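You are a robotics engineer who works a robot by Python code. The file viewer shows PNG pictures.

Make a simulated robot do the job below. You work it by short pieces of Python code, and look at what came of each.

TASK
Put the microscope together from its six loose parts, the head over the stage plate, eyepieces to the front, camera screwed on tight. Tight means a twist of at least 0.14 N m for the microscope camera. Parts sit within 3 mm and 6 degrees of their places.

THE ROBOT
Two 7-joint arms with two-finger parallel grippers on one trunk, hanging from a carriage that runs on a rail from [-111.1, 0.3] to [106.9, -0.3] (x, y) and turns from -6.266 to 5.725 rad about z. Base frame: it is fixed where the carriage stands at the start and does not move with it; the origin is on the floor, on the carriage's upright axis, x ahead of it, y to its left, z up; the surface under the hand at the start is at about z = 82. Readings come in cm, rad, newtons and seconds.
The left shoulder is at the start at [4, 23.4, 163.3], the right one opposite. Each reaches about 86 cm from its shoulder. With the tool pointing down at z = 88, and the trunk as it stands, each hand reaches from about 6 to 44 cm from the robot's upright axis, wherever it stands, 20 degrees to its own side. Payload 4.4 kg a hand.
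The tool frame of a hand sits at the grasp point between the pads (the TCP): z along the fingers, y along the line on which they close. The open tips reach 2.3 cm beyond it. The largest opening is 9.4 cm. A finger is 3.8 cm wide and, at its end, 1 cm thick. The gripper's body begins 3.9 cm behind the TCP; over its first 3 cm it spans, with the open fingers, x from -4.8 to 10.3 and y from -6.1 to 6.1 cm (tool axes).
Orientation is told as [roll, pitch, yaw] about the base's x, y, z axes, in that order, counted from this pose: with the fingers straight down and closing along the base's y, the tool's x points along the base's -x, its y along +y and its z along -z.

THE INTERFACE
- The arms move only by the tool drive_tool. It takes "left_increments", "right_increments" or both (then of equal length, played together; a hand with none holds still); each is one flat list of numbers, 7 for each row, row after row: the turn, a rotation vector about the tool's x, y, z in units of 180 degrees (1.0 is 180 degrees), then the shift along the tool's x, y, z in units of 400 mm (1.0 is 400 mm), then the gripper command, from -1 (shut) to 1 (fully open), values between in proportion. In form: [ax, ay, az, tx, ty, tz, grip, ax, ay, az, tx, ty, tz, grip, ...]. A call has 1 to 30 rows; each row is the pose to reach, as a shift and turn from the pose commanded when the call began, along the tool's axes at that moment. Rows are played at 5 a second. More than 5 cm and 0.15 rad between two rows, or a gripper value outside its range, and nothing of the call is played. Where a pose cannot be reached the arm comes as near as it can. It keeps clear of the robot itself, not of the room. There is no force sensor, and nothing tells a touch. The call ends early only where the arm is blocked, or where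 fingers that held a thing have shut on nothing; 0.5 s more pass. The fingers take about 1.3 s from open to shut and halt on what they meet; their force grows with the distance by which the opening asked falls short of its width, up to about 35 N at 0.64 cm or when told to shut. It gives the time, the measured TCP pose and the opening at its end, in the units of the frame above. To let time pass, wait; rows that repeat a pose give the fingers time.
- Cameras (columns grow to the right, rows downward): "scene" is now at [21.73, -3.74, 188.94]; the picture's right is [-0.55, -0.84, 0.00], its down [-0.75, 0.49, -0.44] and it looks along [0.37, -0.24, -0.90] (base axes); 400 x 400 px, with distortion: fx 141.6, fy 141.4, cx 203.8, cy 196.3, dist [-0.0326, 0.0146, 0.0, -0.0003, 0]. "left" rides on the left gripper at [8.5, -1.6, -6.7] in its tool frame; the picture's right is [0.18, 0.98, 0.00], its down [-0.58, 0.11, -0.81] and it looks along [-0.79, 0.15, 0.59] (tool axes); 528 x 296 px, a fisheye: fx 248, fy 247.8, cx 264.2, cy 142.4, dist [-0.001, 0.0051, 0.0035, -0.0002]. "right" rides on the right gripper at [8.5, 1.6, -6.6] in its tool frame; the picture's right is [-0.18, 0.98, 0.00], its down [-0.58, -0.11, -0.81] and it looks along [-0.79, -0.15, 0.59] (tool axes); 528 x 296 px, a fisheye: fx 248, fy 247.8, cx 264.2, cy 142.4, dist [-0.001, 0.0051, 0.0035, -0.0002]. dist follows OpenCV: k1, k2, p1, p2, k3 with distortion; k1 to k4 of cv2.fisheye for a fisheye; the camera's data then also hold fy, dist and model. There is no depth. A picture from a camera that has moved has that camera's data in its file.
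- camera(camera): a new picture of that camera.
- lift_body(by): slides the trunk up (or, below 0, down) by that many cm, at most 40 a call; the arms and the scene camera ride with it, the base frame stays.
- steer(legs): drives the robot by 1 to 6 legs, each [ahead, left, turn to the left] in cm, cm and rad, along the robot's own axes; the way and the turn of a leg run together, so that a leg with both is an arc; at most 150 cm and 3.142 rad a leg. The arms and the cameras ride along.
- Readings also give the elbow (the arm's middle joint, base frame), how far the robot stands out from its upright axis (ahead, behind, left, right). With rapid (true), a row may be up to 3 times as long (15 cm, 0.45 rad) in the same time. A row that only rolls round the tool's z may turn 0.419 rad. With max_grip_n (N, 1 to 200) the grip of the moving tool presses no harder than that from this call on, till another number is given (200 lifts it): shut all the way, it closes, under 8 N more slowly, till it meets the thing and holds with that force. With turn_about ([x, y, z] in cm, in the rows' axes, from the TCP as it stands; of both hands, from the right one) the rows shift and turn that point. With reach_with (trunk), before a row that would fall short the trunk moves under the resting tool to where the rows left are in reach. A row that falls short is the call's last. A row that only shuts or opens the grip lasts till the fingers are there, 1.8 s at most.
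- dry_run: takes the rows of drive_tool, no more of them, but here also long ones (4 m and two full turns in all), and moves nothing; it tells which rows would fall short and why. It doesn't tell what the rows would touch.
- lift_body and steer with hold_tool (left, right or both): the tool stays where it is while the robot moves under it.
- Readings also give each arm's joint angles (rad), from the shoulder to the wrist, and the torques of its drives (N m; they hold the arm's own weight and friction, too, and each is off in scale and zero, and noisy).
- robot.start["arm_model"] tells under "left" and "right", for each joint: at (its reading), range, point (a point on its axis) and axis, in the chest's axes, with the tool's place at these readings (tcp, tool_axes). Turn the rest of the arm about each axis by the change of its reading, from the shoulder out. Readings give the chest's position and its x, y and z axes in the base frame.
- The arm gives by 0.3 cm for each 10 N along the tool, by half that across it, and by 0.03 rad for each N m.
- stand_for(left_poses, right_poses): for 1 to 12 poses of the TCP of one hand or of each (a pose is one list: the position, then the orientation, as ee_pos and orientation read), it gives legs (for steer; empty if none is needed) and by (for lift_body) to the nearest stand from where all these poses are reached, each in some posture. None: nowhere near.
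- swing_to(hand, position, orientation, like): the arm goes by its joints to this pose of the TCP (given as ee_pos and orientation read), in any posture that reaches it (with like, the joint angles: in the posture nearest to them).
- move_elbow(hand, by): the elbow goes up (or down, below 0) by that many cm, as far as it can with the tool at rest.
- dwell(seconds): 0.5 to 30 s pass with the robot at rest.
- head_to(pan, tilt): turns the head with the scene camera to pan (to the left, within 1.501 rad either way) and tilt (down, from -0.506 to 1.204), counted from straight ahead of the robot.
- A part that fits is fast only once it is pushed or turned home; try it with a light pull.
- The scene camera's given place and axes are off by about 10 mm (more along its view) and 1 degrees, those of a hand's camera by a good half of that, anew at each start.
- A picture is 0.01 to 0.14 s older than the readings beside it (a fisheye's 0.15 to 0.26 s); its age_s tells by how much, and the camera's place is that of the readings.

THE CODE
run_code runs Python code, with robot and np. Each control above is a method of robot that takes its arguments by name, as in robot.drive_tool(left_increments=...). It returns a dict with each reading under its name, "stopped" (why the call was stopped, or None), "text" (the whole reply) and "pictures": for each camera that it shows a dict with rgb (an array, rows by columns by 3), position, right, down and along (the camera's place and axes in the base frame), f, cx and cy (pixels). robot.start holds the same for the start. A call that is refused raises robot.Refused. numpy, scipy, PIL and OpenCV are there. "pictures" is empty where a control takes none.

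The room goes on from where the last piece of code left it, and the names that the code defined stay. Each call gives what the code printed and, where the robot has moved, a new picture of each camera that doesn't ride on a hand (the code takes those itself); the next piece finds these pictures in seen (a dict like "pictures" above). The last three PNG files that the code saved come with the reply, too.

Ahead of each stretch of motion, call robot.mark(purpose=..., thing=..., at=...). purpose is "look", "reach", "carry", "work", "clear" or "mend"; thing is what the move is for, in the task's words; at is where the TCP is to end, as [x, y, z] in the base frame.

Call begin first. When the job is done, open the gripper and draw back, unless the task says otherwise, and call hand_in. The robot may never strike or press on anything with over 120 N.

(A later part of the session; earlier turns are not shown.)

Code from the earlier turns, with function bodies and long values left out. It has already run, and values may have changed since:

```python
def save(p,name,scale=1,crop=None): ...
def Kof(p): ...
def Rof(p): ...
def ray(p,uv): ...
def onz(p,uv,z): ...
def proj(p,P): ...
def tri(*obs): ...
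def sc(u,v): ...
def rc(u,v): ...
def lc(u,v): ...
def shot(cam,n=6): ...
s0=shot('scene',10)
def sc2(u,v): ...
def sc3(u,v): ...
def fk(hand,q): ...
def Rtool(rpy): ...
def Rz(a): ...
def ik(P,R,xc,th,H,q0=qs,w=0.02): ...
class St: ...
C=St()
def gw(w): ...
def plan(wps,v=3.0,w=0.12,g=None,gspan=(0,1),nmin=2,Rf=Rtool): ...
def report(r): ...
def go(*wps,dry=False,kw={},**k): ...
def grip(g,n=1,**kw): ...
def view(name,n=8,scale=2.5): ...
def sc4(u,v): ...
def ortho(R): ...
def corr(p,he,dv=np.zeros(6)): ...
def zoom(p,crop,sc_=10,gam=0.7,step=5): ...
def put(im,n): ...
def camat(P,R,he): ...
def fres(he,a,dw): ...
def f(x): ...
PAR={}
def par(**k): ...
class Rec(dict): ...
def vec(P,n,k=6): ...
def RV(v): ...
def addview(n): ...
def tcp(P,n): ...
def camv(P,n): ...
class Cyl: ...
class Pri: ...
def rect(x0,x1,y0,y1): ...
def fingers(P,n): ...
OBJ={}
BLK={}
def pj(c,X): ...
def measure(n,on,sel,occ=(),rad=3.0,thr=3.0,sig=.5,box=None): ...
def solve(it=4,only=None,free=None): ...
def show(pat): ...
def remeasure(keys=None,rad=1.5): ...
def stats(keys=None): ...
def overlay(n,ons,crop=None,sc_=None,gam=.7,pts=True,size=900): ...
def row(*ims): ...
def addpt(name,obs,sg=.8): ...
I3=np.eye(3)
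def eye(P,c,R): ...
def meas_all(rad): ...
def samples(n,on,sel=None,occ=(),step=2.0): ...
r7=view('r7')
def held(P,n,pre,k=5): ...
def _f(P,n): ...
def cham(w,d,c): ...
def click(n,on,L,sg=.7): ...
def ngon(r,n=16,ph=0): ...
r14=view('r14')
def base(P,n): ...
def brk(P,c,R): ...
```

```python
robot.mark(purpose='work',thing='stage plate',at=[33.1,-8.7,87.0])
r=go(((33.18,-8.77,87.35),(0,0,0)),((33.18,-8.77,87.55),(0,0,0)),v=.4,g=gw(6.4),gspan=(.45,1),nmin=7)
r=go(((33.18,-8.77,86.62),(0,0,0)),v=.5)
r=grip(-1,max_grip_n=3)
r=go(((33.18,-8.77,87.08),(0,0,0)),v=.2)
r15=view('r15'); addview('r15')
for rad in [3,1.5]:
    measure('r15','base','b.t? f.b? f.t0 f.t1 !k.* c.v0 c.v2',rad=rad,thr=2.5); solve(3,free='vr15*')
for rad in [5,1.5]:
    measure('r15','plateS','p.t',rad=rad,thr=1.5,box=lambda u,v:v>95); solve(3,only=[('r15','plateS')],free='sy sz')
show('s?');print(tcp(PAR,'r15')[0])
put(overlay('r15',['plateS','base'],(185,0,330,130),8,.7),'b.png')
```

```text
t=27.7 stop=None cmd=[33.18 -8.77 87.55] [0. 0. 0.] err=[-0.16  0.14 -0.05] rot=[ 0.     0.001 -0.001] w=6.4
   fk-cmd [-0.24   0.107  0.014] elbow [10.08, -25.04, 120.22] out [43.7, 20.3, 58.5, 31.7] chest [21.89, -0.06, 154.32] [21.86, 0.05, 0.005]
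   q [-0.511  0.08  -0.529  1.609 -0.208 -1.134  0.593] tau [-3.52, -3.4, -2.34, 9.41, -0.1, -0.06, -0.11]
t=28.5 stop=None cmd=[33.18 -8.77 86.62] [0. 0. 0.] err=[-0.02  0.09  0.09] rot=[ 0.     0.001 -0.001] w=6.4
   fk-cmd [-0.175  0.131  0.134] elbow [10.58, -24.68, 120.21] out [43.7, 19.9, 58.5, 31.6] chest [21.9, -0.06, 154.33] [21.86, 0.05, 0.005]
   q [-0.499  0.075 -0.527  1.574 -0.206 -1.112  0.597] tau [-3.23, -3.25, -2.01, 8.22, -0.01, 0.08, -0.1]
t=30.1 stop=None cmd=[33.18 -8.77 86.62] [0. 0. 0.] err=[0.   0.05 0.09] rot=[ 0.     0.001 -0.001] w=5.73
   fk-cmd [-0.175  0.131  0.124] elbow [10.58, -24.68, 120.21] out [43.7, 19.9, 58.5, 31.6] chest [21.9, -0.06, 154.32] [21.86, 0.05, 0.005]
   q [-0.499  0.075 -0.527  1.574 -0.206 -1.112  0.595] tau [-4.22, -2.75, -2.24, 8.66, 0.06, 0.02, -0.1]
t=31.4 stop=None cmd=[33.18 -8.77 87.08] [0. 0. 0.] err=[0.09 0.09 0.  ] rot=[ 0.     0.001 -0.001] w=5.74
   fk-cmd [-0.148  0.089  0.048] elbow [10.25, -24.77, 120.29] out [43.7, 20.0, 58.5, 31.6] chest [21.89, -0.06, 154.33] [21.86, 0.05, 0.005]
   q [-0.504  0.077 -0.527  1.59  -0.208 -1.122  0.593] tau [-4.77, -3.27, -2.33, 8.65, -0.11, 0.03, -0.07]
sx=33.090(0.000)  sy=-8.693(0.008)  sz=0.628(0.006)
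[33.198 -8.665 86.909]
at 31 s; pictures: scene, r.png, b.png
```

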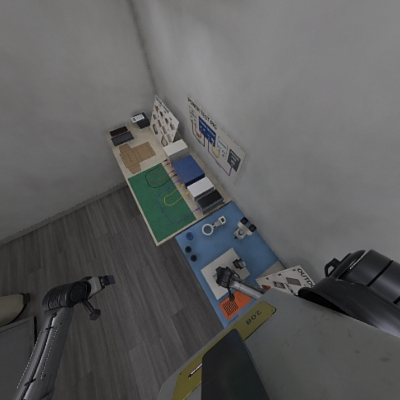

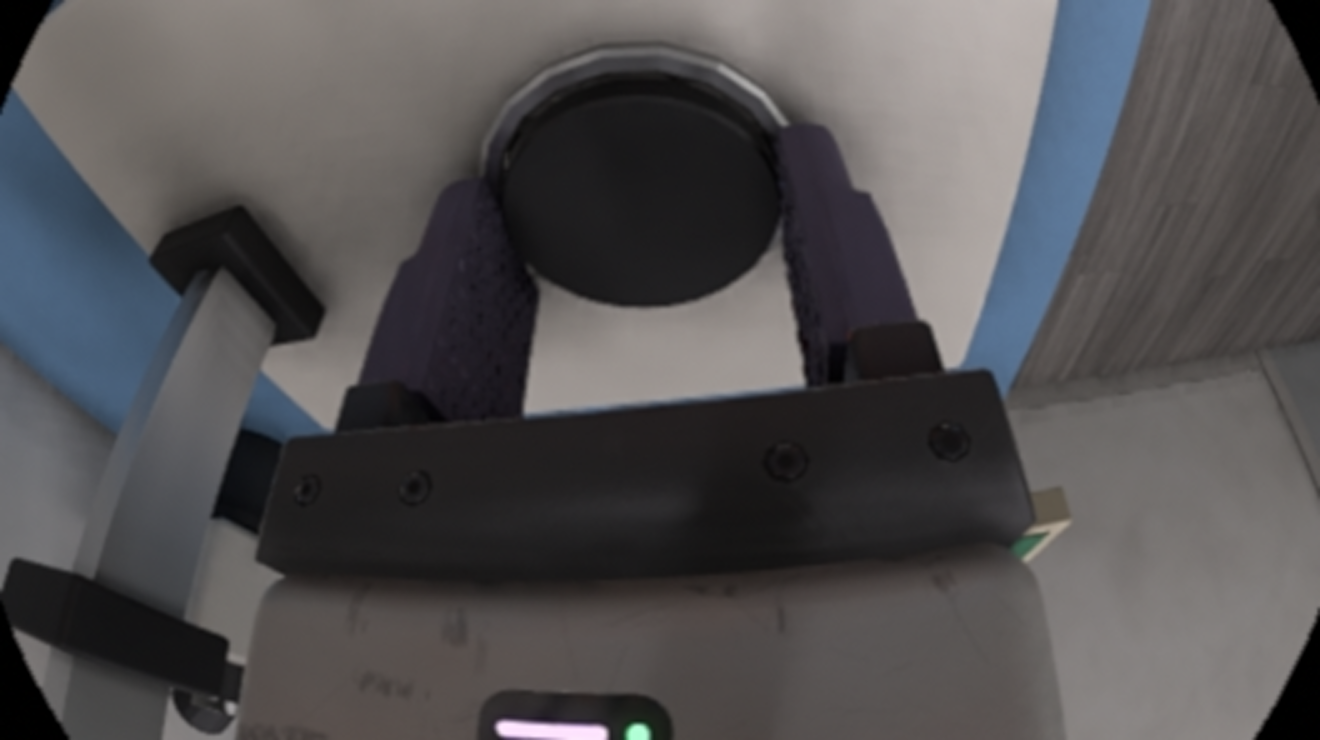

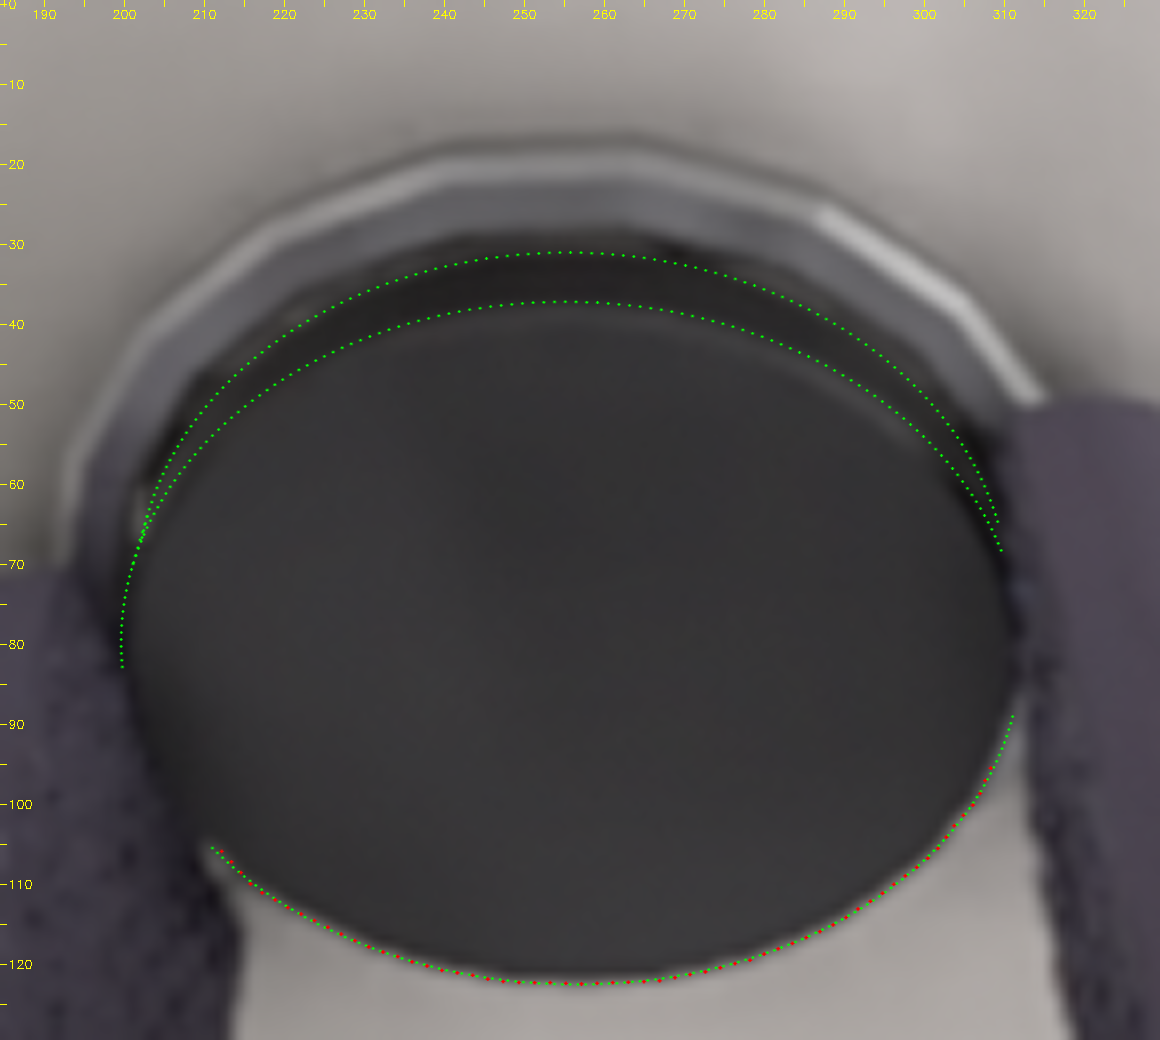

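```python
print(tcp(PAR,'r14')[0],tcp(PAR,'r9')[0],tcp(PAR,'r8')[0]); stats([('r15','base'),('r14','base')])
BLK.pop(('r15','plateS')); BLK.pop(('r15','base'))
r=go(((33.18,-8.77,86.5),(0,0,0)),v=.3)
robot.mark(purpose='clear',thing='stage plate',at=[33.1,-8.7,89])
r=go(((33.18,-8.77,86.7),(0,0,0)),v=.3,g=gw(6.5),gspan=(0,.2),nmin=5)
r16=view('r16'); addview('r16')
for rad in [4,3,1.5,1.5]:
    measure('r16','base','b.t? f.v0 f.v2 f.b? f.t0 f.t1 !k.* c.v0 c.v2',rad=rad,thr=2.5); solve(5,only=[('r16','base')],free='vr16*')
PAR['sz']=.25
for rad in [5,1.5]:
    measure('r16','plateS','p.t',rad=rad,thr=1.5,box=lambda u,v:v>95); solve(3,only=[('r16','plateS')],free='sy sz')
show('s?');print(tcp(PAR,'r16')[0])
put(overlay('r16',['plateS','base'],(185,0,330,130),8,.7),'b.png'); BLK.pop(('r16','plateS'))
```

```text
[33.126 -8.756 87.001] [33.096 -8.621 87.269] [32.89  -8.595 91.281]
{'r14/base': (398, 0.2), 'r15/base': (360, 0.22)}
t=32.1 stop=None cmd=[33.18 -8.77 86.5 ] [0. 0. 0.] err=[-0.02  0.21  0.21] rot=[ 0.     0.001 -0.001] w=5.73
   fk-cmd [-0.122  0.062  0.241] elbow [10.31, -24.75, 120.1] out [43.7, 19.9, 58.5, 31.6] chest [21.89, -0.07, 154.33] [21.86, 0.05, 0.005]
   q [-0.499  0.075 -0.525  1.574 -0.206 -1.11   0.595] tau [-3.8, -2.25, -1.89, 7.38, -0.24, -0.12, -0.08]
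t=33.9 stop=None cmd=[33.18 -8.77 86.7 ] [0. 0. 0.] err=[-0.07  0.21  0.01] rot=[ 0.     0.001 -0.002] w=6.54
   fk-cmd [-0.183  0.095  0.071] elbow [10.44, -24.87, 120.24] out [43.7, 19.9, 58.5, 31.6] chest [21.9, -0.06, 154.32] [21.86, 0.05, 0.005]
   q [-0.501  0.075 -0.525  1.576 -0.206 -1.11   0.595] tau [-4.65, -2.5, -2.24, 8.34, -0.01, -0.04, -0.1]
sx=33.090(0.000)  sy=-8.713(0.007)  sz=0.264(0.006)
[33.05  -8.645 86.616]
at 34 s; pictures: scene, r.png, b.png
```

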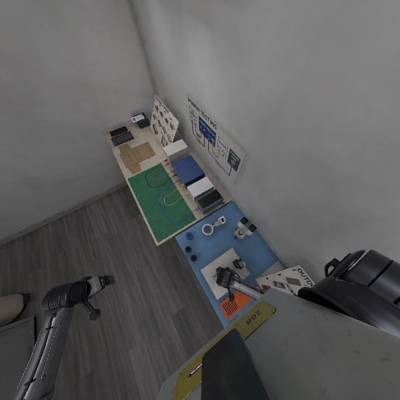

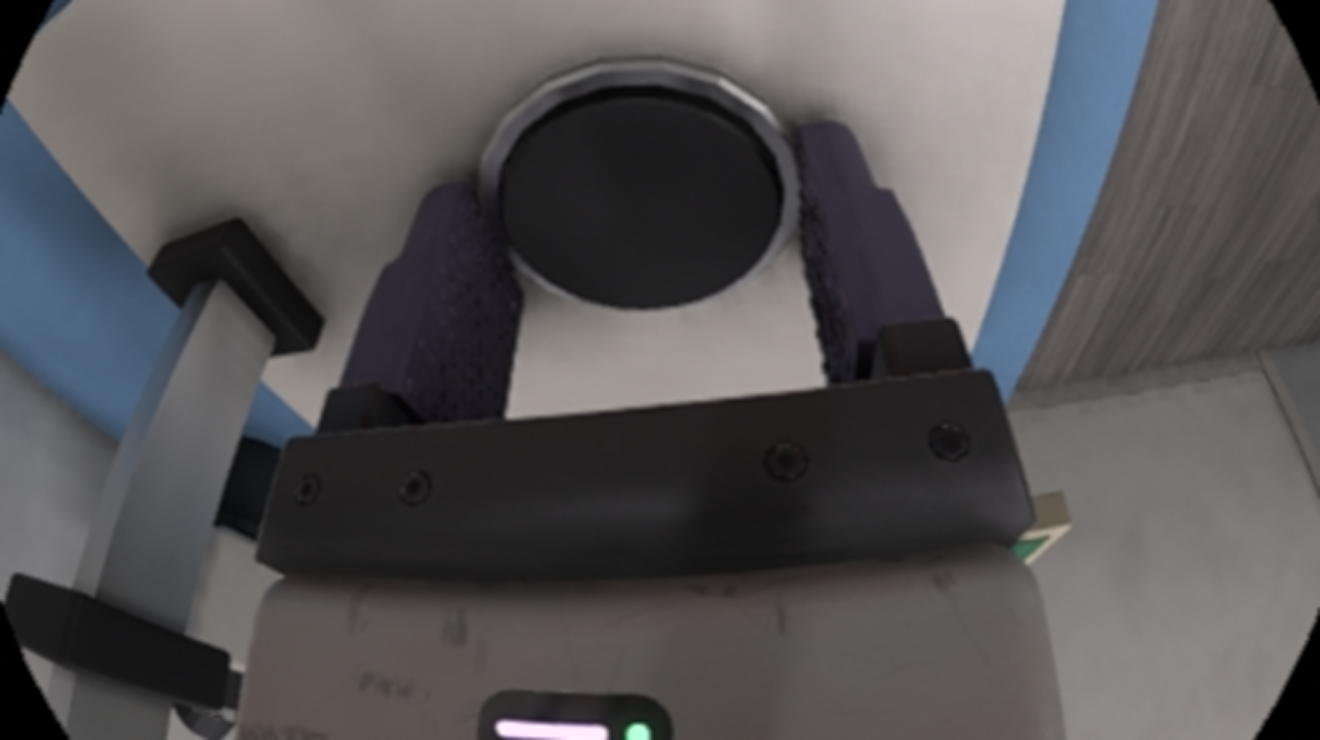

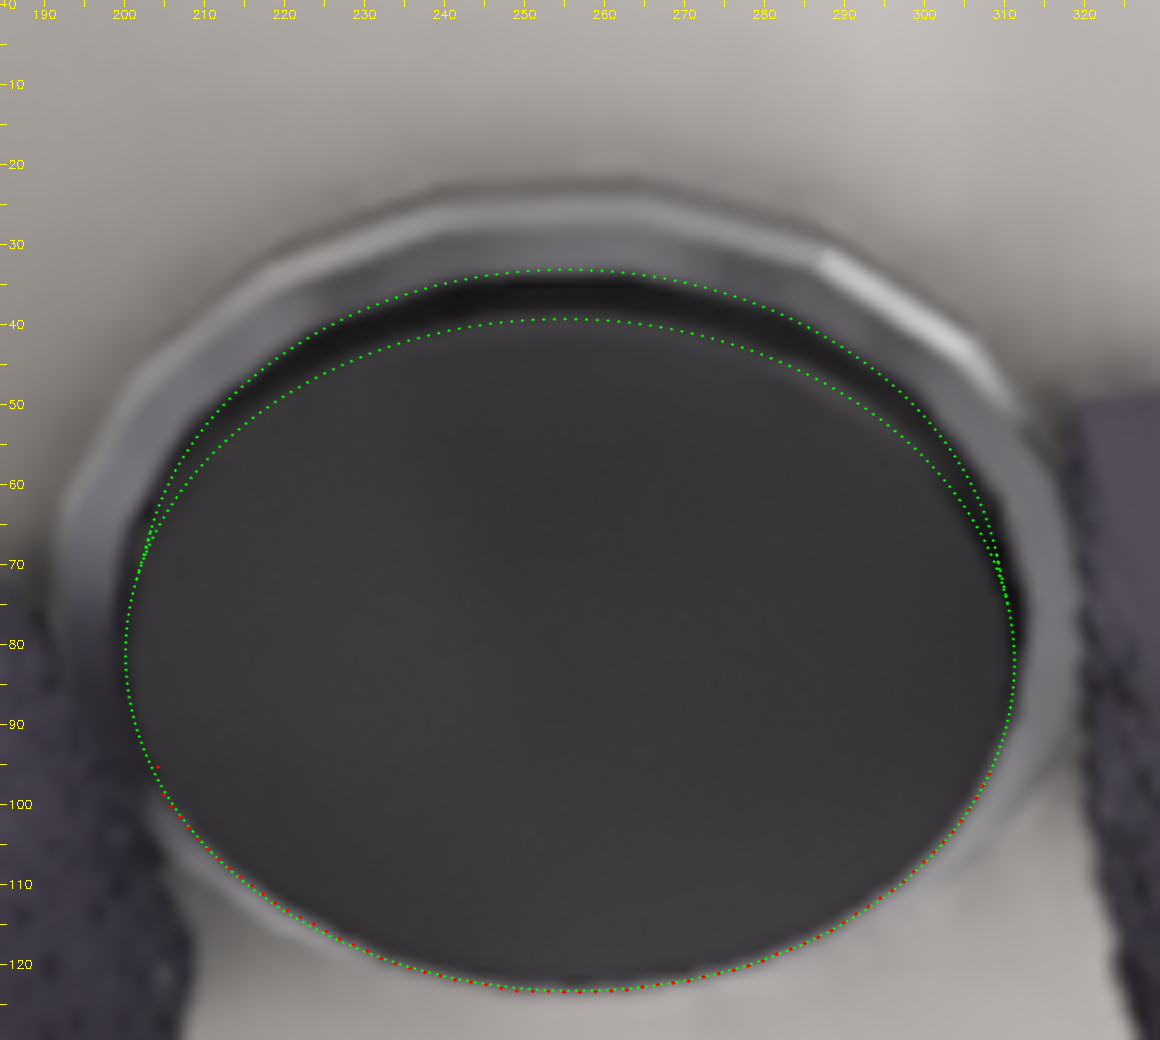

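```python
par(cd=(.92,.2),cy=(-20.32,.1),cch=(.65,.3))
def chp(w,d,k): return [(-w+k,-d),(w,-d),(w,d),(-w,d),(-w,-d+k)]
def base(P,n):
    R=Rz(P['byaw']); c=[P['cx'],P['cy'],0]
    return {'b':Pri([P['bx'],P['by'],0],R,P['zt'],P['bz'],rect(-P['bw'],P['bw'],-P['bl'],P['bl'])),
    'f':Pri([P['kx'],P['fy'],0],R,P['bz2'],P['fz'],rect(-P['fw'],P['fw'],-P['fd'],P['fd'])),'k':Pri([P['kx'],P['ky'],0],R,P['kz0'],P['kz1'],rect(-P['kw'],P['kw'],-P['kd'],P['kd'])),'c':Pri(c,R,P['fz'],P['cz'],chp(P['cw'],P['cd'],P['cch']))}
OBJ['base']=base; BLK.pop(('r16','base'))
for n in ['r8','r9','r14']: measure(n,'base','b.t? f.v0 f.v2 f.b? f.t0 f.t1 !k.* c.v4 c.v2',occ=['plateH'],rad=1.5,thr=2.5)
measure('r1','base','b.t? f.b? f.t0 f.t1 f.v0 f.v2 k.b? k.t0 k.t1 k.v0 c.v4 c.v2',rad=2,thr=5)
measure('r0','base','b.t?',rad=2,box=lambda u,v:not 355<u<388)
ks=[click('r0','brk',[('s','v3',1,(309.2,88.2)),('s','v2',1,(309.5,104.8)),('s','v1',1,(291.8,105.4)),('s','v0',1,(290.5,92.9)),('s','v4',1,(294.8,88.5)),('m','v0',1,(308.8,81.9)),('m','v1',1,(309.8,93.1))],3),
click('r4','brk',[('s','v4',0,(87.8,152)),('s','v3',0,(103.7,151.2)),('s','v4',1,(73.7,191.5)),('s','v0',1,(74.3,197.8))],3)]
par(ax=59.68,ay=-16.8,aro=3.75,ari=2.65,ah=2.4)
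solve(8,only=ks,free='ayaw aL abw abh asw asd ash ac')
for k in ks: BLK.pop(k)
show('a*')
for rad in [2.5,1.5,1.5]:
    for n in ['r0','r2','r3','r4']: measure(n,'brk','r.t r.ti s.t? m.t1 m.t3'+(' h.t?' if n=='r0' else ''),rad=rad,thr=6,box=(lambda u,v:not 324<u<337) if n=='r0' else (lambda u,v:not 175<u<200) if n=='r2' else None)
    solve(3)
show('a* he? zt c*'); stats([k for k in BLK if 'brk' in k])
put(row(overlay('r0',['brk'],size=600),overlay('r4',['brk'],(65,130,160,220),6)),'b.png');put(row(overlay('r2',['brk'],sc_=5),overlay('r3',['brk'],sc_=4)),'c.png')
```

```text
ax=59.680(0.000)  ay=-16.800(0.000)  ayaw=-0.021(0.033)  aL=11.531(0.235)  aro=3.750(0.000)  ari=2.650(0.000)  ah=2.400(0.000)  abw=1.567(0.582)  abh=2.219(0.707)  asw=2.323(0.336)  asd=1.981(0.237)  ash=4.725(0.256)  aiw=1.350(0.000)  aid=1.000(0.000)  ac=1.264(0.439)  aic=0.500(0.000)
he0=-0.211(0.075)  he1=0.314(0.026)  he2=-0.809(0.087)  he3=-0.007(0.001)  he4=0.001(0.002)  he5=0.004(0.001)  zt=81.854(0.096)  cx=33.148(0.086)  cy=-20.353(0.081)  cw=1.329(0.025)  cd=0.845(0.090)  cch=0.585(0.170)  cz=101.328(1.793)  ax=60.068(0.096)  ay=-16.946(0.051)  ayaw=-0.051(0.005)  aL=11.494(0.039)  aro=3.867(0.013)  ari=2.747(0.011)  ah=1.919(0.042)  abw=1.525(0.040)  abh=1.957(0.064)  asw=2.374(0.031)  asd=1.987(0.027)  ash=4.761(0.042)  aiw=1.229(0.084)  aid=0.890(0.061)  ac=1.371(0.080)  aic=0.500(2.000)
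{'r0/brk': (60, 0.24), 'r2/brk': (125, 0.65), 'r3/brk': (97, 1.14), 'r4/brk': (28, 0.48)}
at 34 s; pictures: b.png, c.png
```

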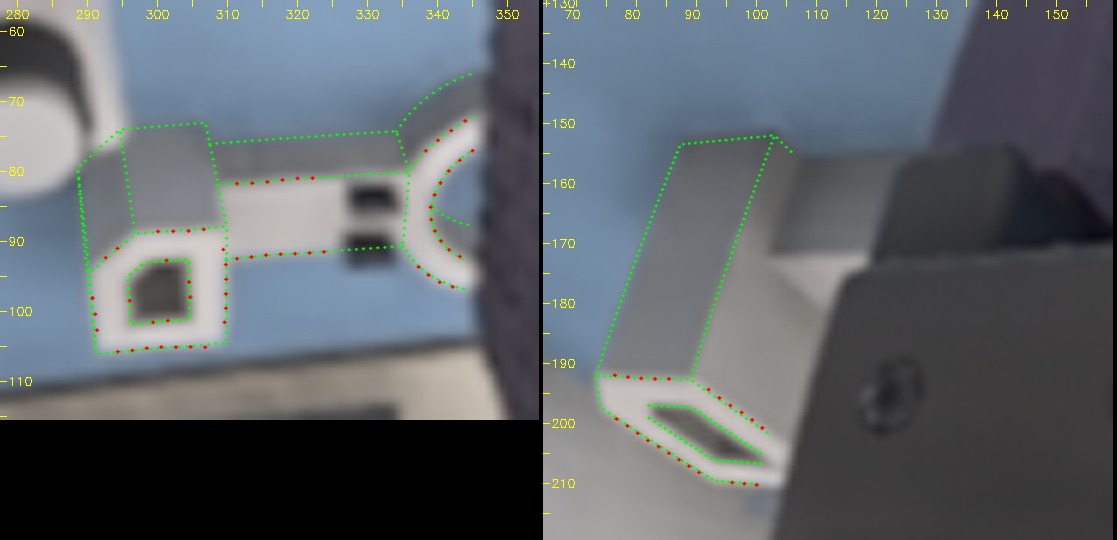

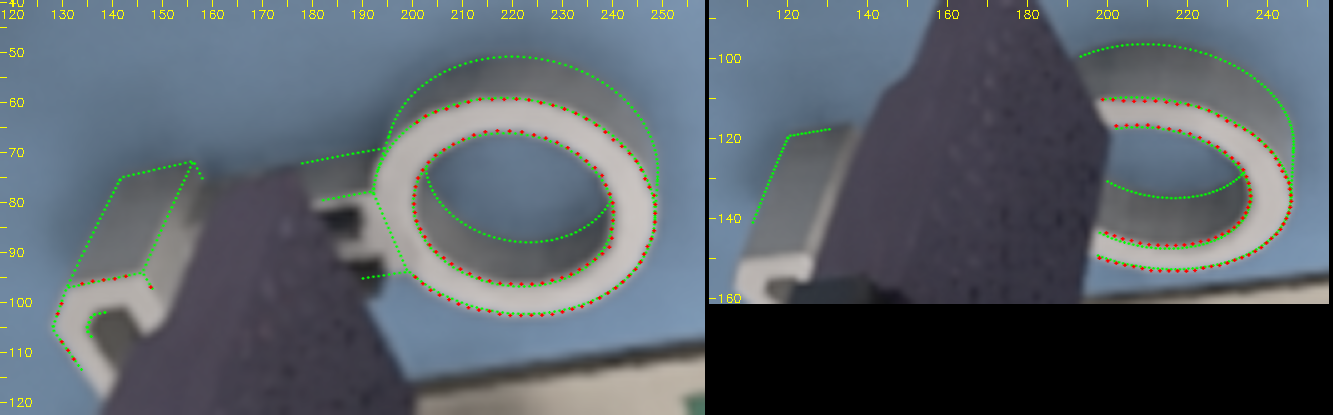

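```python
par(gx=46.6,gy=-32.4,gyaw=(np.pi+.22,.3),gro=2.6,gho=3.3,grf=3.3,ghf=3.9,gw_=3.0,gy0=-3.1,gy1=3.1,ghb=10.4,gpy=-1.2,gpr=1.6,gph=12.6,gsr=1.3,gsh=13.5,gkw=.5,gky=-5.4,gk0=3.3,gk1=4.1,
    gtx=3.2,gty=7.8,gtz=12.6,gta=(.8,.3),gtr=1.8,gtri=1.35,gtl=2.8,gur=2.1,gul=6.3)
def head(P,c,R):
    c=np.array(c); d={'o':Cyl(c,R,0,P['gho'],P['gro']),'f':Cyl(c,R,P['gho'],P['ghf'],P['grf']),'b':Pri(c,R,P['ghf'],P['ghb'],rect(-P['gw_'],P['gw_'],P['gy0'],P['gy1'])),
    'k':Pri(c,R,P['gk0'],P['gk1'],rect(-P['gkw'],P['gkw'],P['gky'],-3)),'p':Cyl(c+R@[0,P['gpy'],0],R,P['ghb'],P['gph'],P['gpr']),'s':Cyl(c+R@[0,P['gpy'],0],R,P['gph'],P['gsh'],P['gsr'])}
    Rt=R@RV([-P['gta'],0,0])
    for k,sg in (('1',1),('2',-1)):
        m=c+R@[sg*P['gtx'],P['gty'],P['gtz']]; d['t'+k]=Cyl(m,Rt,-P['gtl'],0,P['gtr'],P['gtri']); d['u'+k]=Cyl(m,Rt,-P['gul'],-P['gtl'],P['gur'])
    return d
OBJ['head']=lambda P,n:head(P,[P['gx'],P['gy'],P['zt']],Rz(P['gyaw']))
put(overlay('r0',['head'],(205,15,310,125),9),'a.png');put(overlay('r2',['head'],(0,0,115,150),7),'b.png');put(row(overlay('r3',['head'],(0,40,80,220),5),overlay('r6',['head'],(0,55,80,280),4),overlay('r8',['head'],(70,135,140,275),6)),'c.png')
for uv in [(708,410),(690,425),(715,432),(732,410)]: print(onz(s0,sc(*uv),124))
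print(onz(s0,sc(655,235),131))
```

```text
[ 22.647 -30.203 124.   ]
[ 22.547 -28.555 124.   ]
[ 21.293 -29.626 124.   ]
[ 21.77  -31.534 124.   ]
[ 32.92  -31.975 131.   ]
at 34 s; pictures: a.png, b.png, c.png
```

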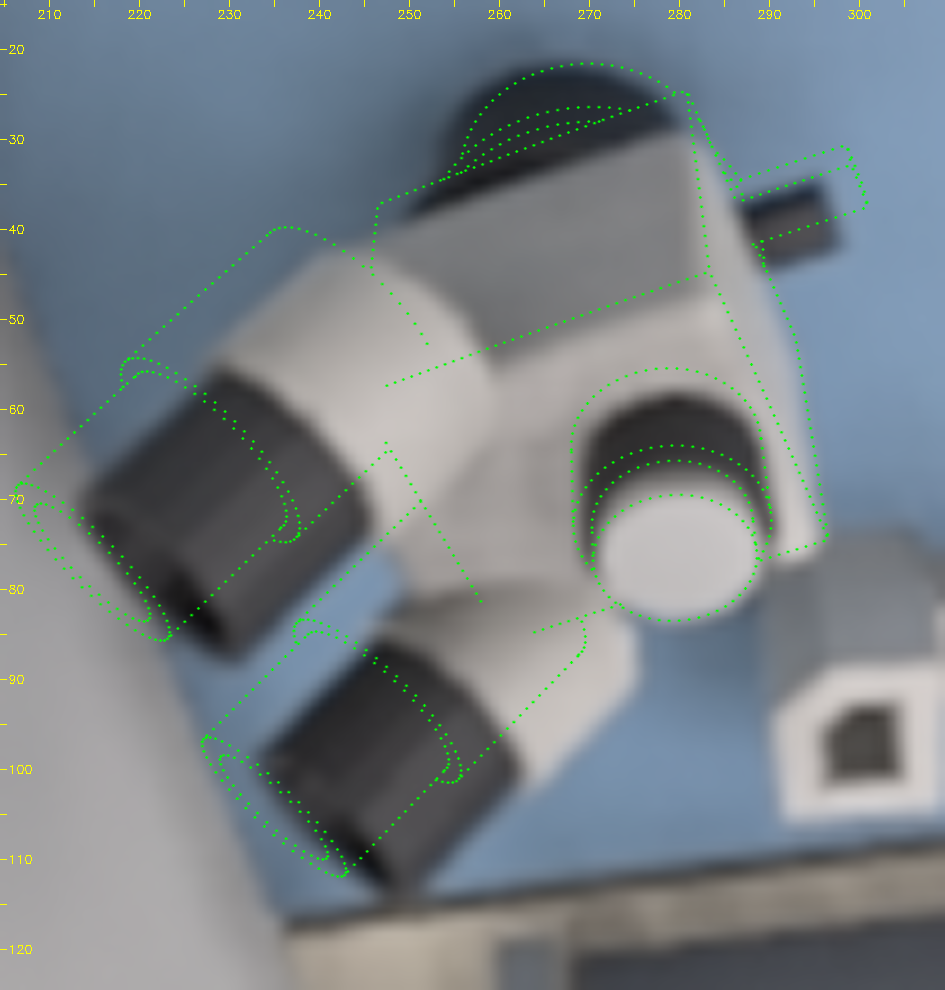

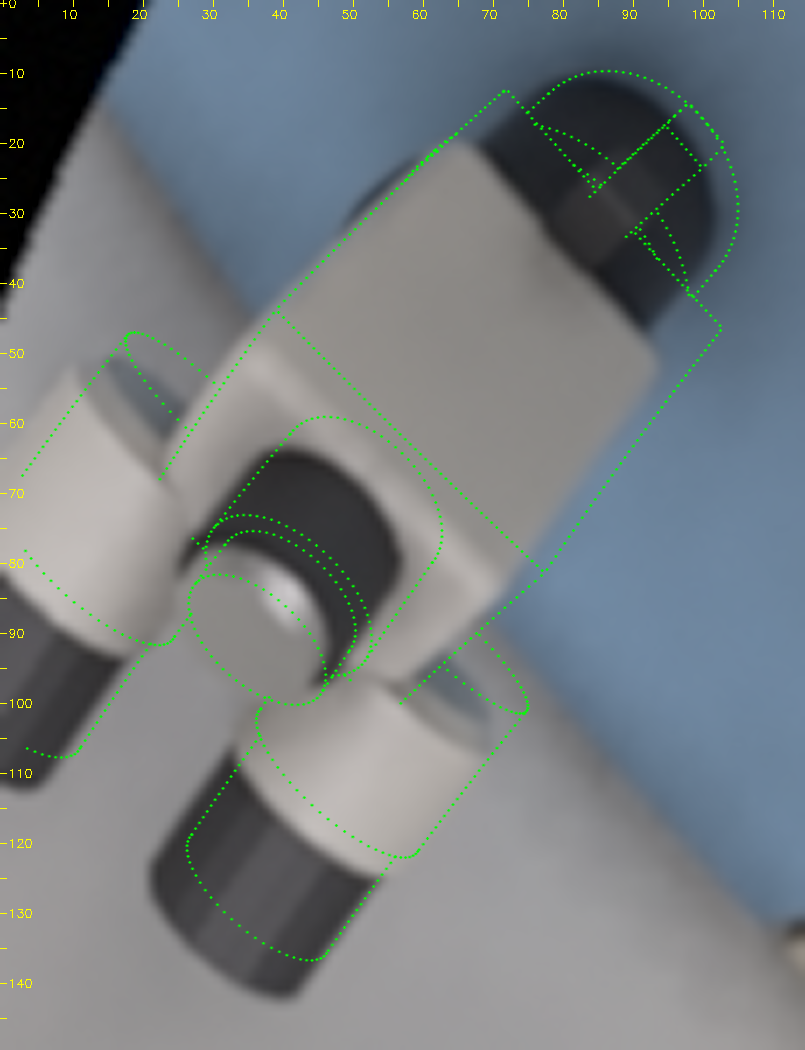

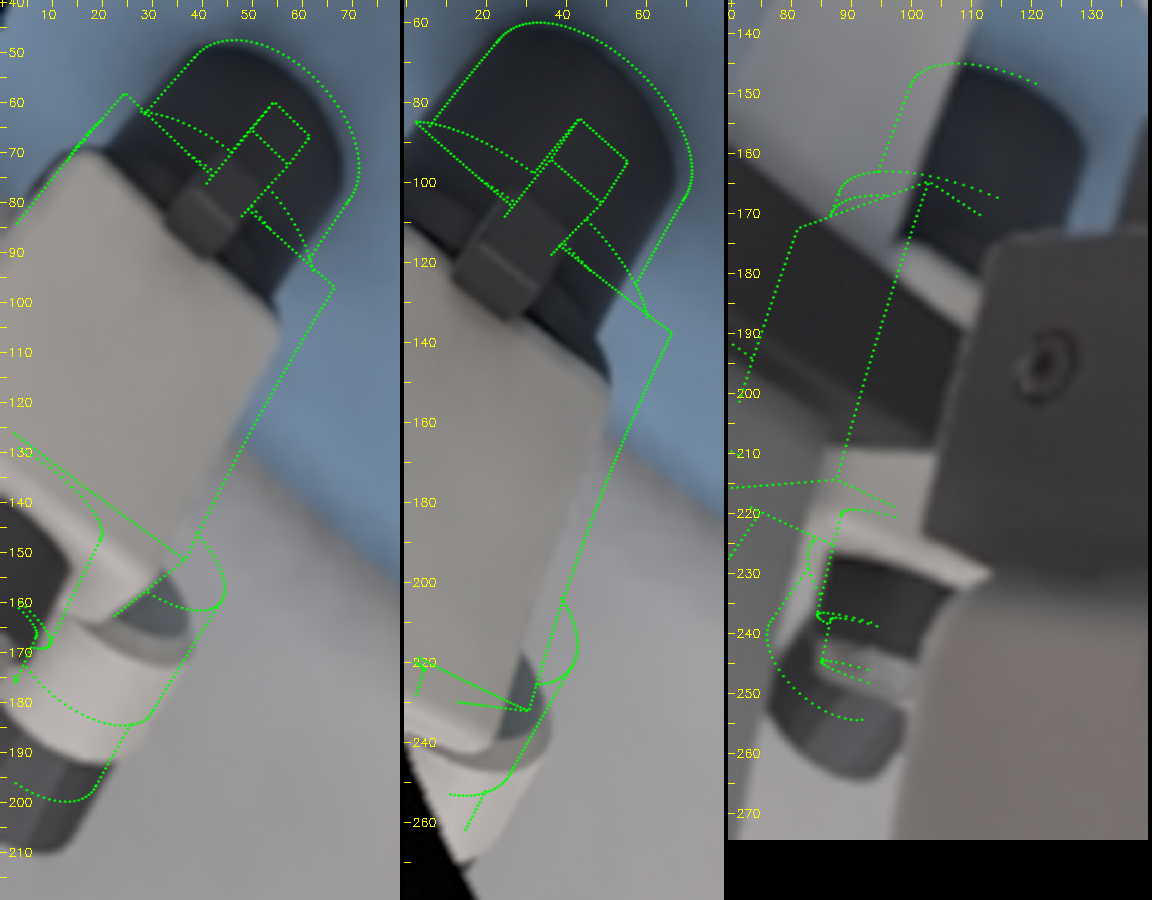

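```python
_ce=Cyl.edge
Cyl.edge=lambda s,e,t,o: s.c+np.outer(s.z0+t*(s.z1-s.z0),s.R[:,2]) if e=='c' else _ce(s,e,t,o)
ks=[click('r0','head',[('b','v1',0,(282,29)),('b','v1',1,(284,48)),('b','v0',1,(296.5,77)),('k','v1',0,(295.5,34.5)),('k','v0',1,(298.5,42)),('s','c',1,(279.8,76)),('t1','c',1,(221.5,79)),('t2','c',1,(241,106.5)),('t1','c',0,(237,65)),('t2','c',0,(255.5,93))],2),
click('r2','head',[('b','v1',0,(65,19)),('b','v0',0,(94,51.5)),('b','v1',1,(35.5,49)),('b','v0',1,(70.5,85.5)),('k','v1',1,(84.5,25)),('k','v0',1,(90.5,31)),('t2','c',1,(31,133)),('t2','c',0,(44,116)),('u2','c',0,(59,97)),('s','c',1,(34.5,91))],2),
click('r3','head',[('b','v1',0,(16,69)),('b','v0',0,(56,105)),('b','v0',1,(24,164)),('k','v1',1,(38,78)),('k','v0',1,(46,84.5))],2),
click('r6','head',[('k','v1',1,(19,114)),('k','v0',1,(32,126)),('k','v1',0,(25.5,103)),('k','v0',0,(40,116)),('b','v0',0,(51,150))],2),
click('r8','head',[('t2','c',1,(87,255))],2)]
for rad in [4,2]:
    for n in ['r0','r2','r3','r6']: measure(n,'head','!o.b !o.s?',rad=rad,thr=5)
    solve(4,only=[(n,'head') for n in ['r0','r2','r3','r6']],free='gx gy gro')
solve(15,only=ks+[(n,'head') for n in ['r0','r2','r3','r6']],free='g*')
for k in ks: BLK.pop(k)
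PAR['gho']=PAR['gk0']; PAR['gph']=PAR['gsh']-.8; PAR['gtr']=2.0;PAR['gur']=2.1
show('g*')
HS='!o.b !o.s? !f.* !b.* p.b p.s? !s.* !t?.t !t?.s? !u?.s? !k.*'
for rad in [2.5,1.5,1.5]:
    for n in ['r0','r2','r3','r6','r8']: measure(n,'head',HS+(' t?.b' if n!='r8' else ''),rad=rad,thr=4,occ=['base'])
    solve(3)
show('g* he? zt'); stats([k for k in BLK if 'head' in k])
put(overlay('r0',['head'],(205,15,310,125),9),'a.png');put(overlay('r2',['head'],(0,0,115,150),7),'b.png');put(row(overlay('r3',['head'],(0,40,80,220),5),overlay('r6',['head'],(0,55,80,280),4),overlay('r8',['head'],(70,135,140,275),6)),'c.png')
```

```text
gx=46.503(0.007)  gy=-32.914(0.017)  gyaw=3.352(0.009)  gro=2.652(0.008)  gho=4.629(1.997)  grf=3.300(2.000)  ghf=5.350(0.143)  gw_=2.700(0.076)  gy0=-3.551(0.165)  gy1=3.100(2.000)  ghb=11.383(0.183)  gpy=-1.773(0.290)  gpr=1.600(2.000)  gph=12.853(2.000)  gsr=1.300(2.000)  gsh=13.653(0.253)  gkw=0.537(0.053)  gky=-5.241(0.200)  gk0=4.629(0.133)  gk1=5.421(0.128)  gtx=3.131(0.121)  gty=5.857(0.222)  gtz=14.156(0.187)  gta=0.895(0.115)  gtr=2.000(2.000)  gtri=1.350(2.000)  gtl=3.024(0.246)  gur=2.100(2.000)  gul=6.000(0.371)
he0=-0.217(0.075)  he1=0.312(0.025)  he2=-0.817(0.086)  he3=-0.006(0.001)  he4=0.001(0.001)  he5=0.004(0.001)  zt=81.855(0.095)  gx=46.477(0.086)  gy=-32.894(0.056)  gyaw=3.349(0.002)  gro=2.649(0.008)  gho=4.747(0.036)  grf=3.396(0.014)  ghf=5.332(0.030)  gw_=2.815(0.010)  gy0=-3.529(0.036)  gy1=3.128(0.066)  ghb=11.326(0.032)  gpy=-1.811(0.038)  gpr=1.546(0.012)  gph=12.601(2.000)  gsr=1.258(0.125)  gsh=13.810(0.185)  gkw=0.564(0.768)  gky=-5.403(2.000)  gk0=4.546(1.358)  gk1=5.488(1.255)  gtx=3.087(0.010)  gty=5.737(0.041)  gtz=14.123(0.039)  gta=0.781(0.009)  gtr=1.862(0.009)  gtri=1.350(2.000)  gtl=2.921(0.031)  gur=2.103(0.012)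  gul=6.429(1.990)
{'r0/head': (174, 0.38), 'r2/head': (180, 0.41), 'r3/head': (121, 0.24), 'r6/head': (109, 0.56), 'r8/head': (32, 0.55)}
at 34 s; pictures: a.png, b.png, c.png
```

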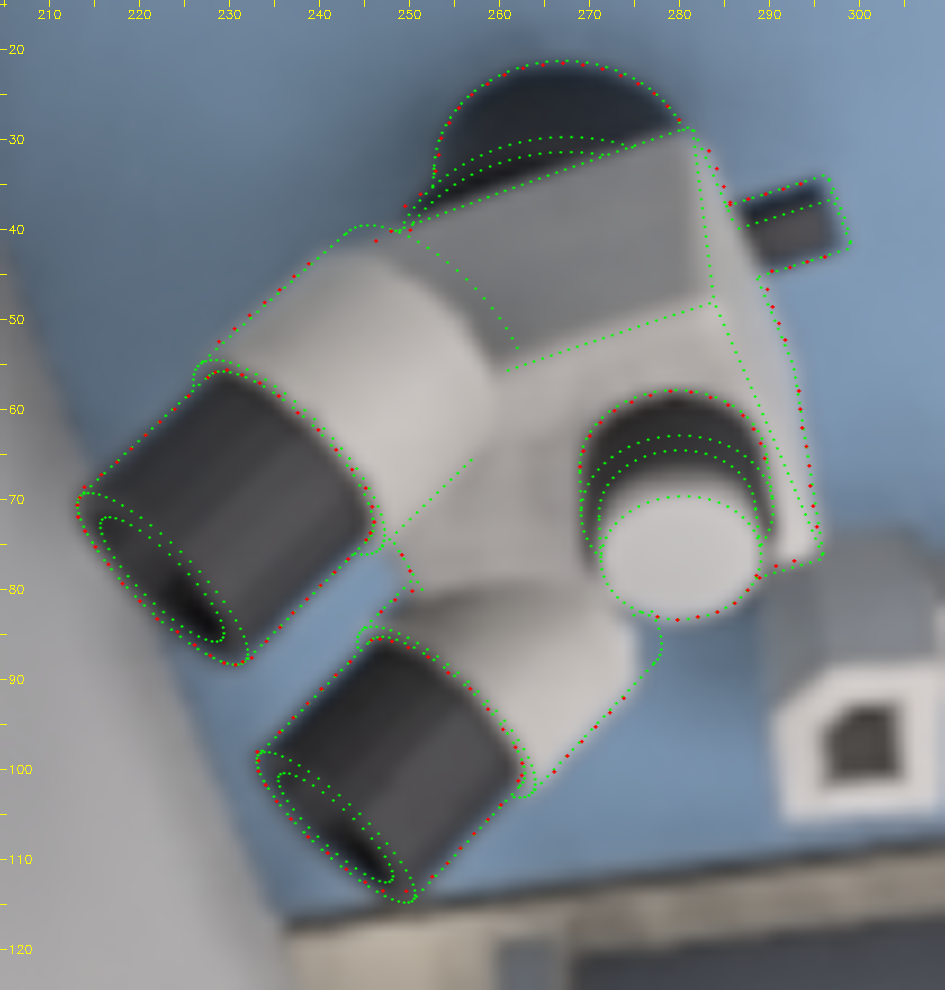

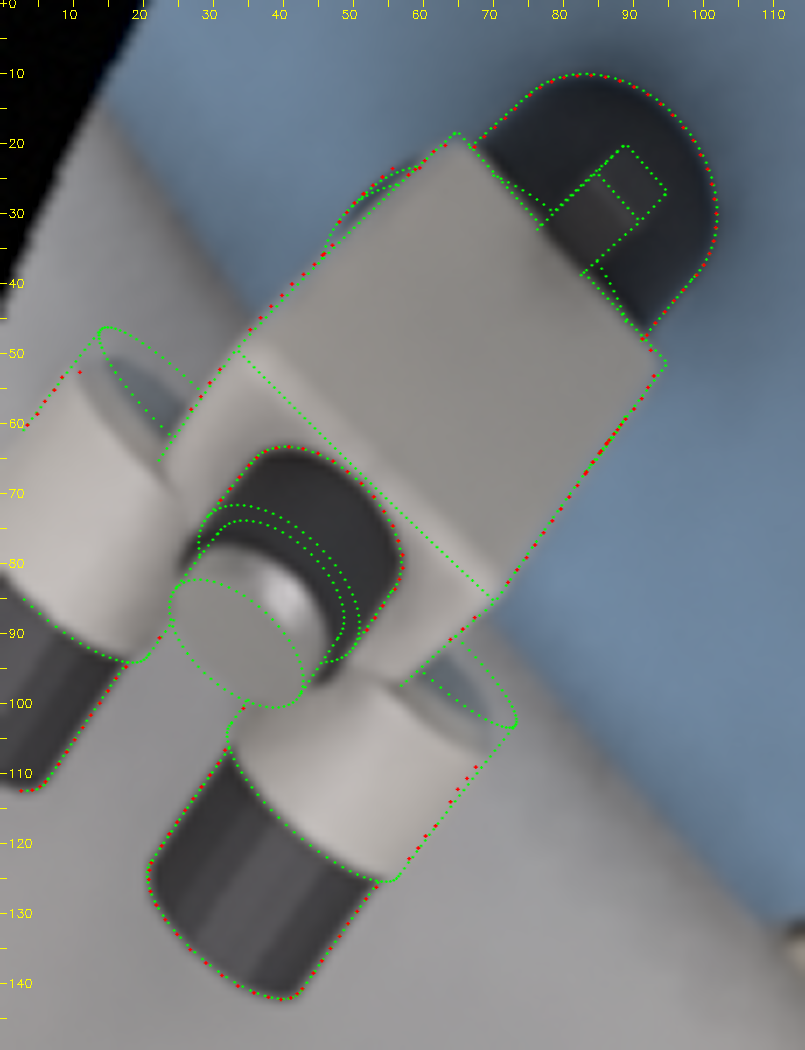

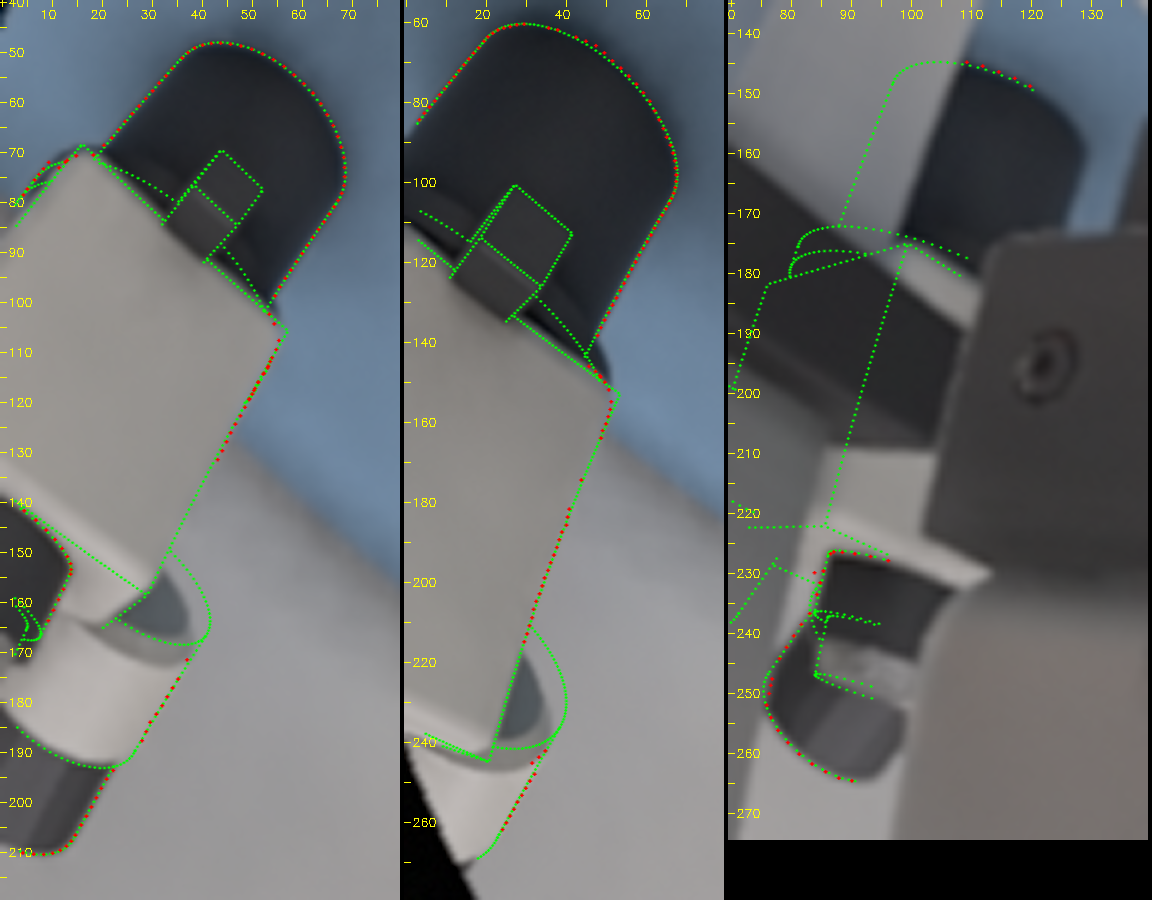

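```python
par(gul=(5.9,.3),gph=(13.1,.3),gkw=(.53,.05),gky=(-5.3,.1),gk0=(4.65,.1),gk1=(5.42,.1))
sl=np.array([PAR['ax'],PAR['ay'],0])+Rz(PAR['ayaw'])@[0,-PAR['aL'],0]; print(sl)
ya=PAR['ayaw']; G=sl+Rz(ya)@[.5,0,0]+[0,0,87.2]
for P_,o in [(G,(0,.3,ya)),((33.6,-20.3,108),(0,.3,0)),((33.6,-20.3,100),(0,.3,0))]: print(ik(P_,Rtool(o),21.95,0,154.3,q0=np.array(C.last['right_joint angles'])))
robot.mark(purpose='reach',thing='bracket (microscope arm)',at=[float(a) for a in G])
r=go(((33.8,-8.8,90),(0,0.02,0)),((48,-12.5,95),(0,.17,0)),((59,-24.5,94.5),(0,.29,ya)),(G+[0,0,4.5],(0,.3,ya)),v=3.0,g=gw(5.8),gspan=(.3,1))
b1=view('b1'); addview('b1')
put(overlay('b1',['brk','head'],(60,0,528,200),2),'a.png')
```

```text
[ 59.478 -28.412   0.   ]
(array([ 0.194,  0.149, -0.121,  0.976,  0.204, -1.459,  0.063]), np.float64(0.0022049806322690622), np.float64(0.00013239324057202323), array([ 36.143, -28.61 , 118.504]))
(array([-0.575,  0.329, -0.324,  2.34 ,  0.227, -1.957,  0.496]), np.float64(0.003075991461870671), np.float64(0.0001590737962222503), array([  8.984, -34.587, 122.678]))
(array([-0.597,  0.18 , -0.232,  2.085,  0.101, -1.753,  0.294]), np.float64(0.0015393365220992832), np.float64(6.74206986899572e-05), array([  7.679, -29.429, 122.015]))
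t=37.6 stop=None cmd=[ 59.977 -28.437  91.7  ] [ 0.    0.3  -0.05] err=[-0.037  0.087 -0.16 ] rot=[ 0.001 -0.004  0.   ] w=5.82
   fk-cmd [-0.174 -0.042 -0.024] elbow [34.19, -31.05, 118.2] out [47.8, 9.4, 58.5, 37.4] chest [21.9, -0.05, 154.3] [21.86, 0.05, 0.005]
   q [ 0.136  0.22  -0.192  1.211  0.295 -1.607  0.147] tau [15.91, 3.53, 1.7, 9.04, -0.05, -0.18, -0.12]
at 38 s; pictures: scene, r.png, a.png
```

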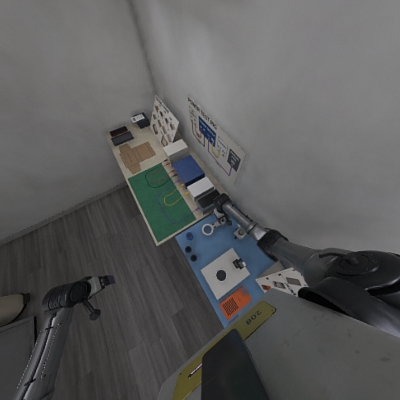

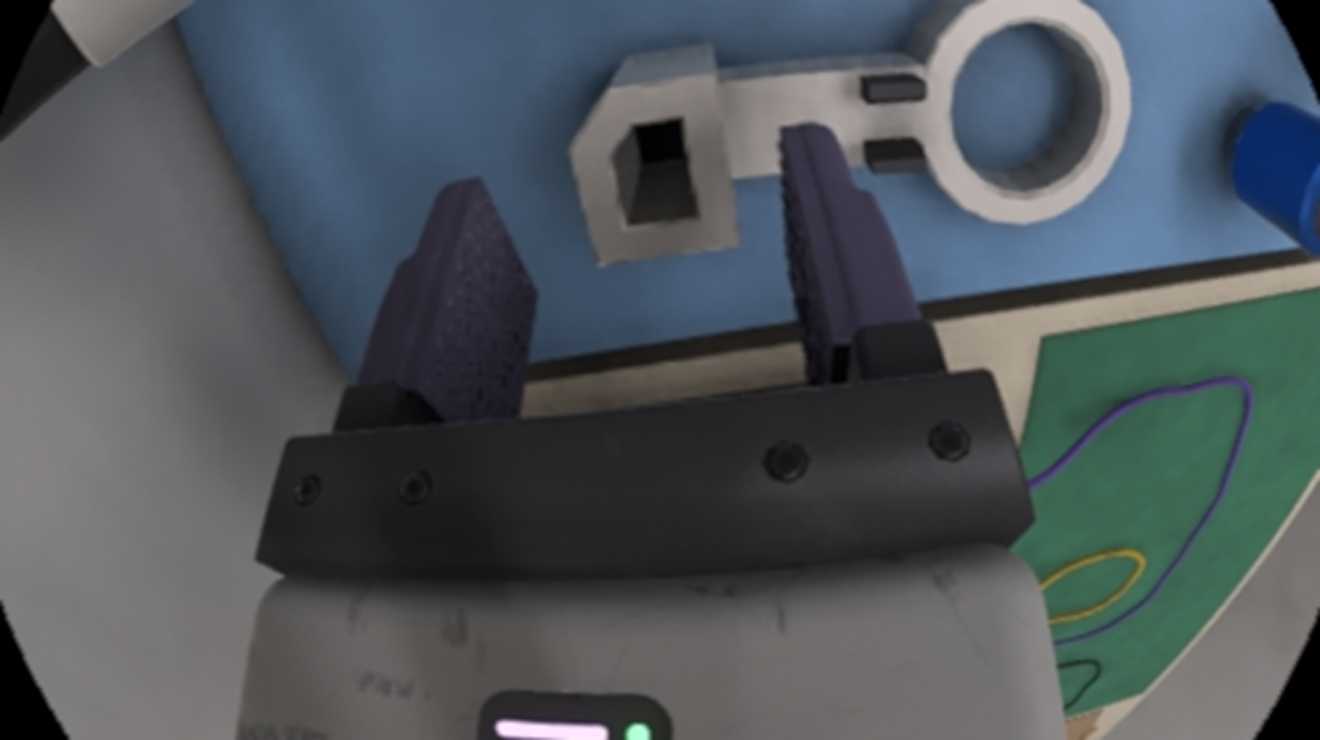

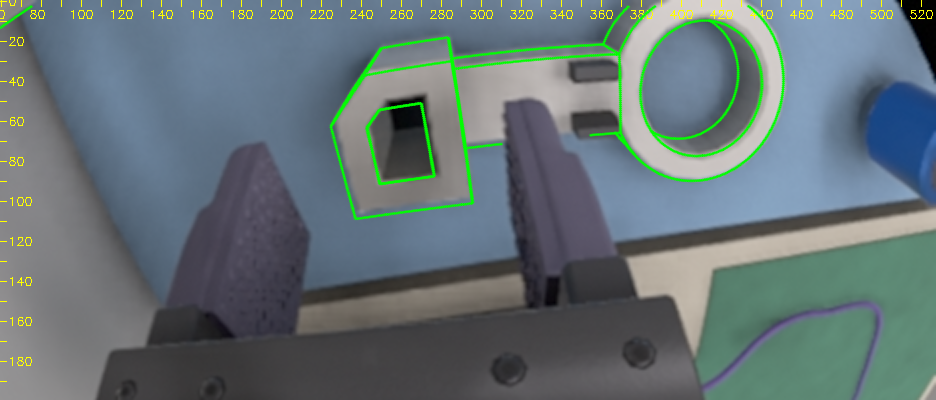

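```python
par(aiw=1.33,aid=.93,aic=.75,asw=2.33,asd=1.93,ac=1.35,aL=11.45,al0=.7,al1=1.4,aly0=-5.7,aly1=-3.9,alh=2.8)
def brk(P,c,R):
    c=np.array(c); s=c+R@[0,-P['aL'],0]; w,d,k=P['asw'],P['asd'],P['ac']
    return {'r':Cyl(c,R,0,P['ah'],P['aro'],P['ari']),'m':Pri(c,R,0,P['abh'],rect(-P['abw'],P['abw'],-P['aL']+d,-P['aro']+.3)),
    's':Pri(s,R,0,P['ash'],chp(w,d,k)),'h':Pri(s,R,P['ash']-.001,P['ash'],chp(P['aiw'],P['aid'],P['aic']),False),
    'l1':Pri(c,R,P['abh'],P['alh'],rect(-P['al1'],-P['al0'],P['aly0'],P['aly1'])),'l2':Pri(c,R,P['abh'],P['alh'],rect(P['al0'],P['al1'],P['aly0'],P['aly1']))}
PAR['ax']-=.12
BS='r.t r.ti r.bi s.t? s.b3 m.t1 m.t3 h.t? l?.b3 l1.t1'
for rad in [4,2.5,1.5,1.5]:
    measure('b1','brk',BS,rad=rad,thr=4)
    if rad<2: remeasure([k for k in BLK if 'brk' in k],1.5)
    solve(3,only=None if rad<3 else [('b1','brk')],free=None if rad<3 else 'ax ay ayaw aL asw asd ac aiw aid aic')
show('a* he? zt'); stats([k for k in BLK if 'brk' in k]); print(tcp(PAR,'b1')[0])
sl=np.array([PAR['ax'],PAR['ay'],0])+Rz(PAR['ayaw'])@[0,-PAR['aL'],0]; print(sl)
put(overlay('b1',['brk'],(220,0,460,115),6),'a.png');put(zoom(b1,(220,10,310,115),9,.5),'b.png')
```

```text
he0=-0.189(0.071)  he1=0.320(0.023)  he2=-0.850(0.081)  he3=-0.006(0.001)  he4=0.001(0.001)  he5=0.004(0.001)  zt=81.870(0.087)  ax=59.974(0.077)  ay=-16.918(0.043)  ayaw=-0.055(0.002)  aL=11.443(0.025)  aro=3.869(0.009)  ari=2.731(0.007)  ah=1.970(0.020)  abw=1.475(0.007)  abh=2.035(0.031)  asw=2.324(0.009)  asd=1.912(0.008)  ash=4.796(0.026)  aiw=1.320(0.009)  aid=0.923(0.007)  ac=1.262(0.017)  aic=0.663(0.025)  al0=0.688(0.015)  al1=1.255(0.013)  aly0=-5.700(2.000)  aly1=-3.900(2.000)  alh=3.089(0.072)
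{'r0/brk': (59, 0.45), 'r2/brk': (126, 0.74), 'r3/brk': (96, 1.06), 'r4/brk': (29, 0.91), 'b1/brk': (468, 0.64)}
[ 59.965 -28.384  91.629]
[ 59.35  -28.344   0.   ]
at 38 s; pictures: a.png, b.png
```

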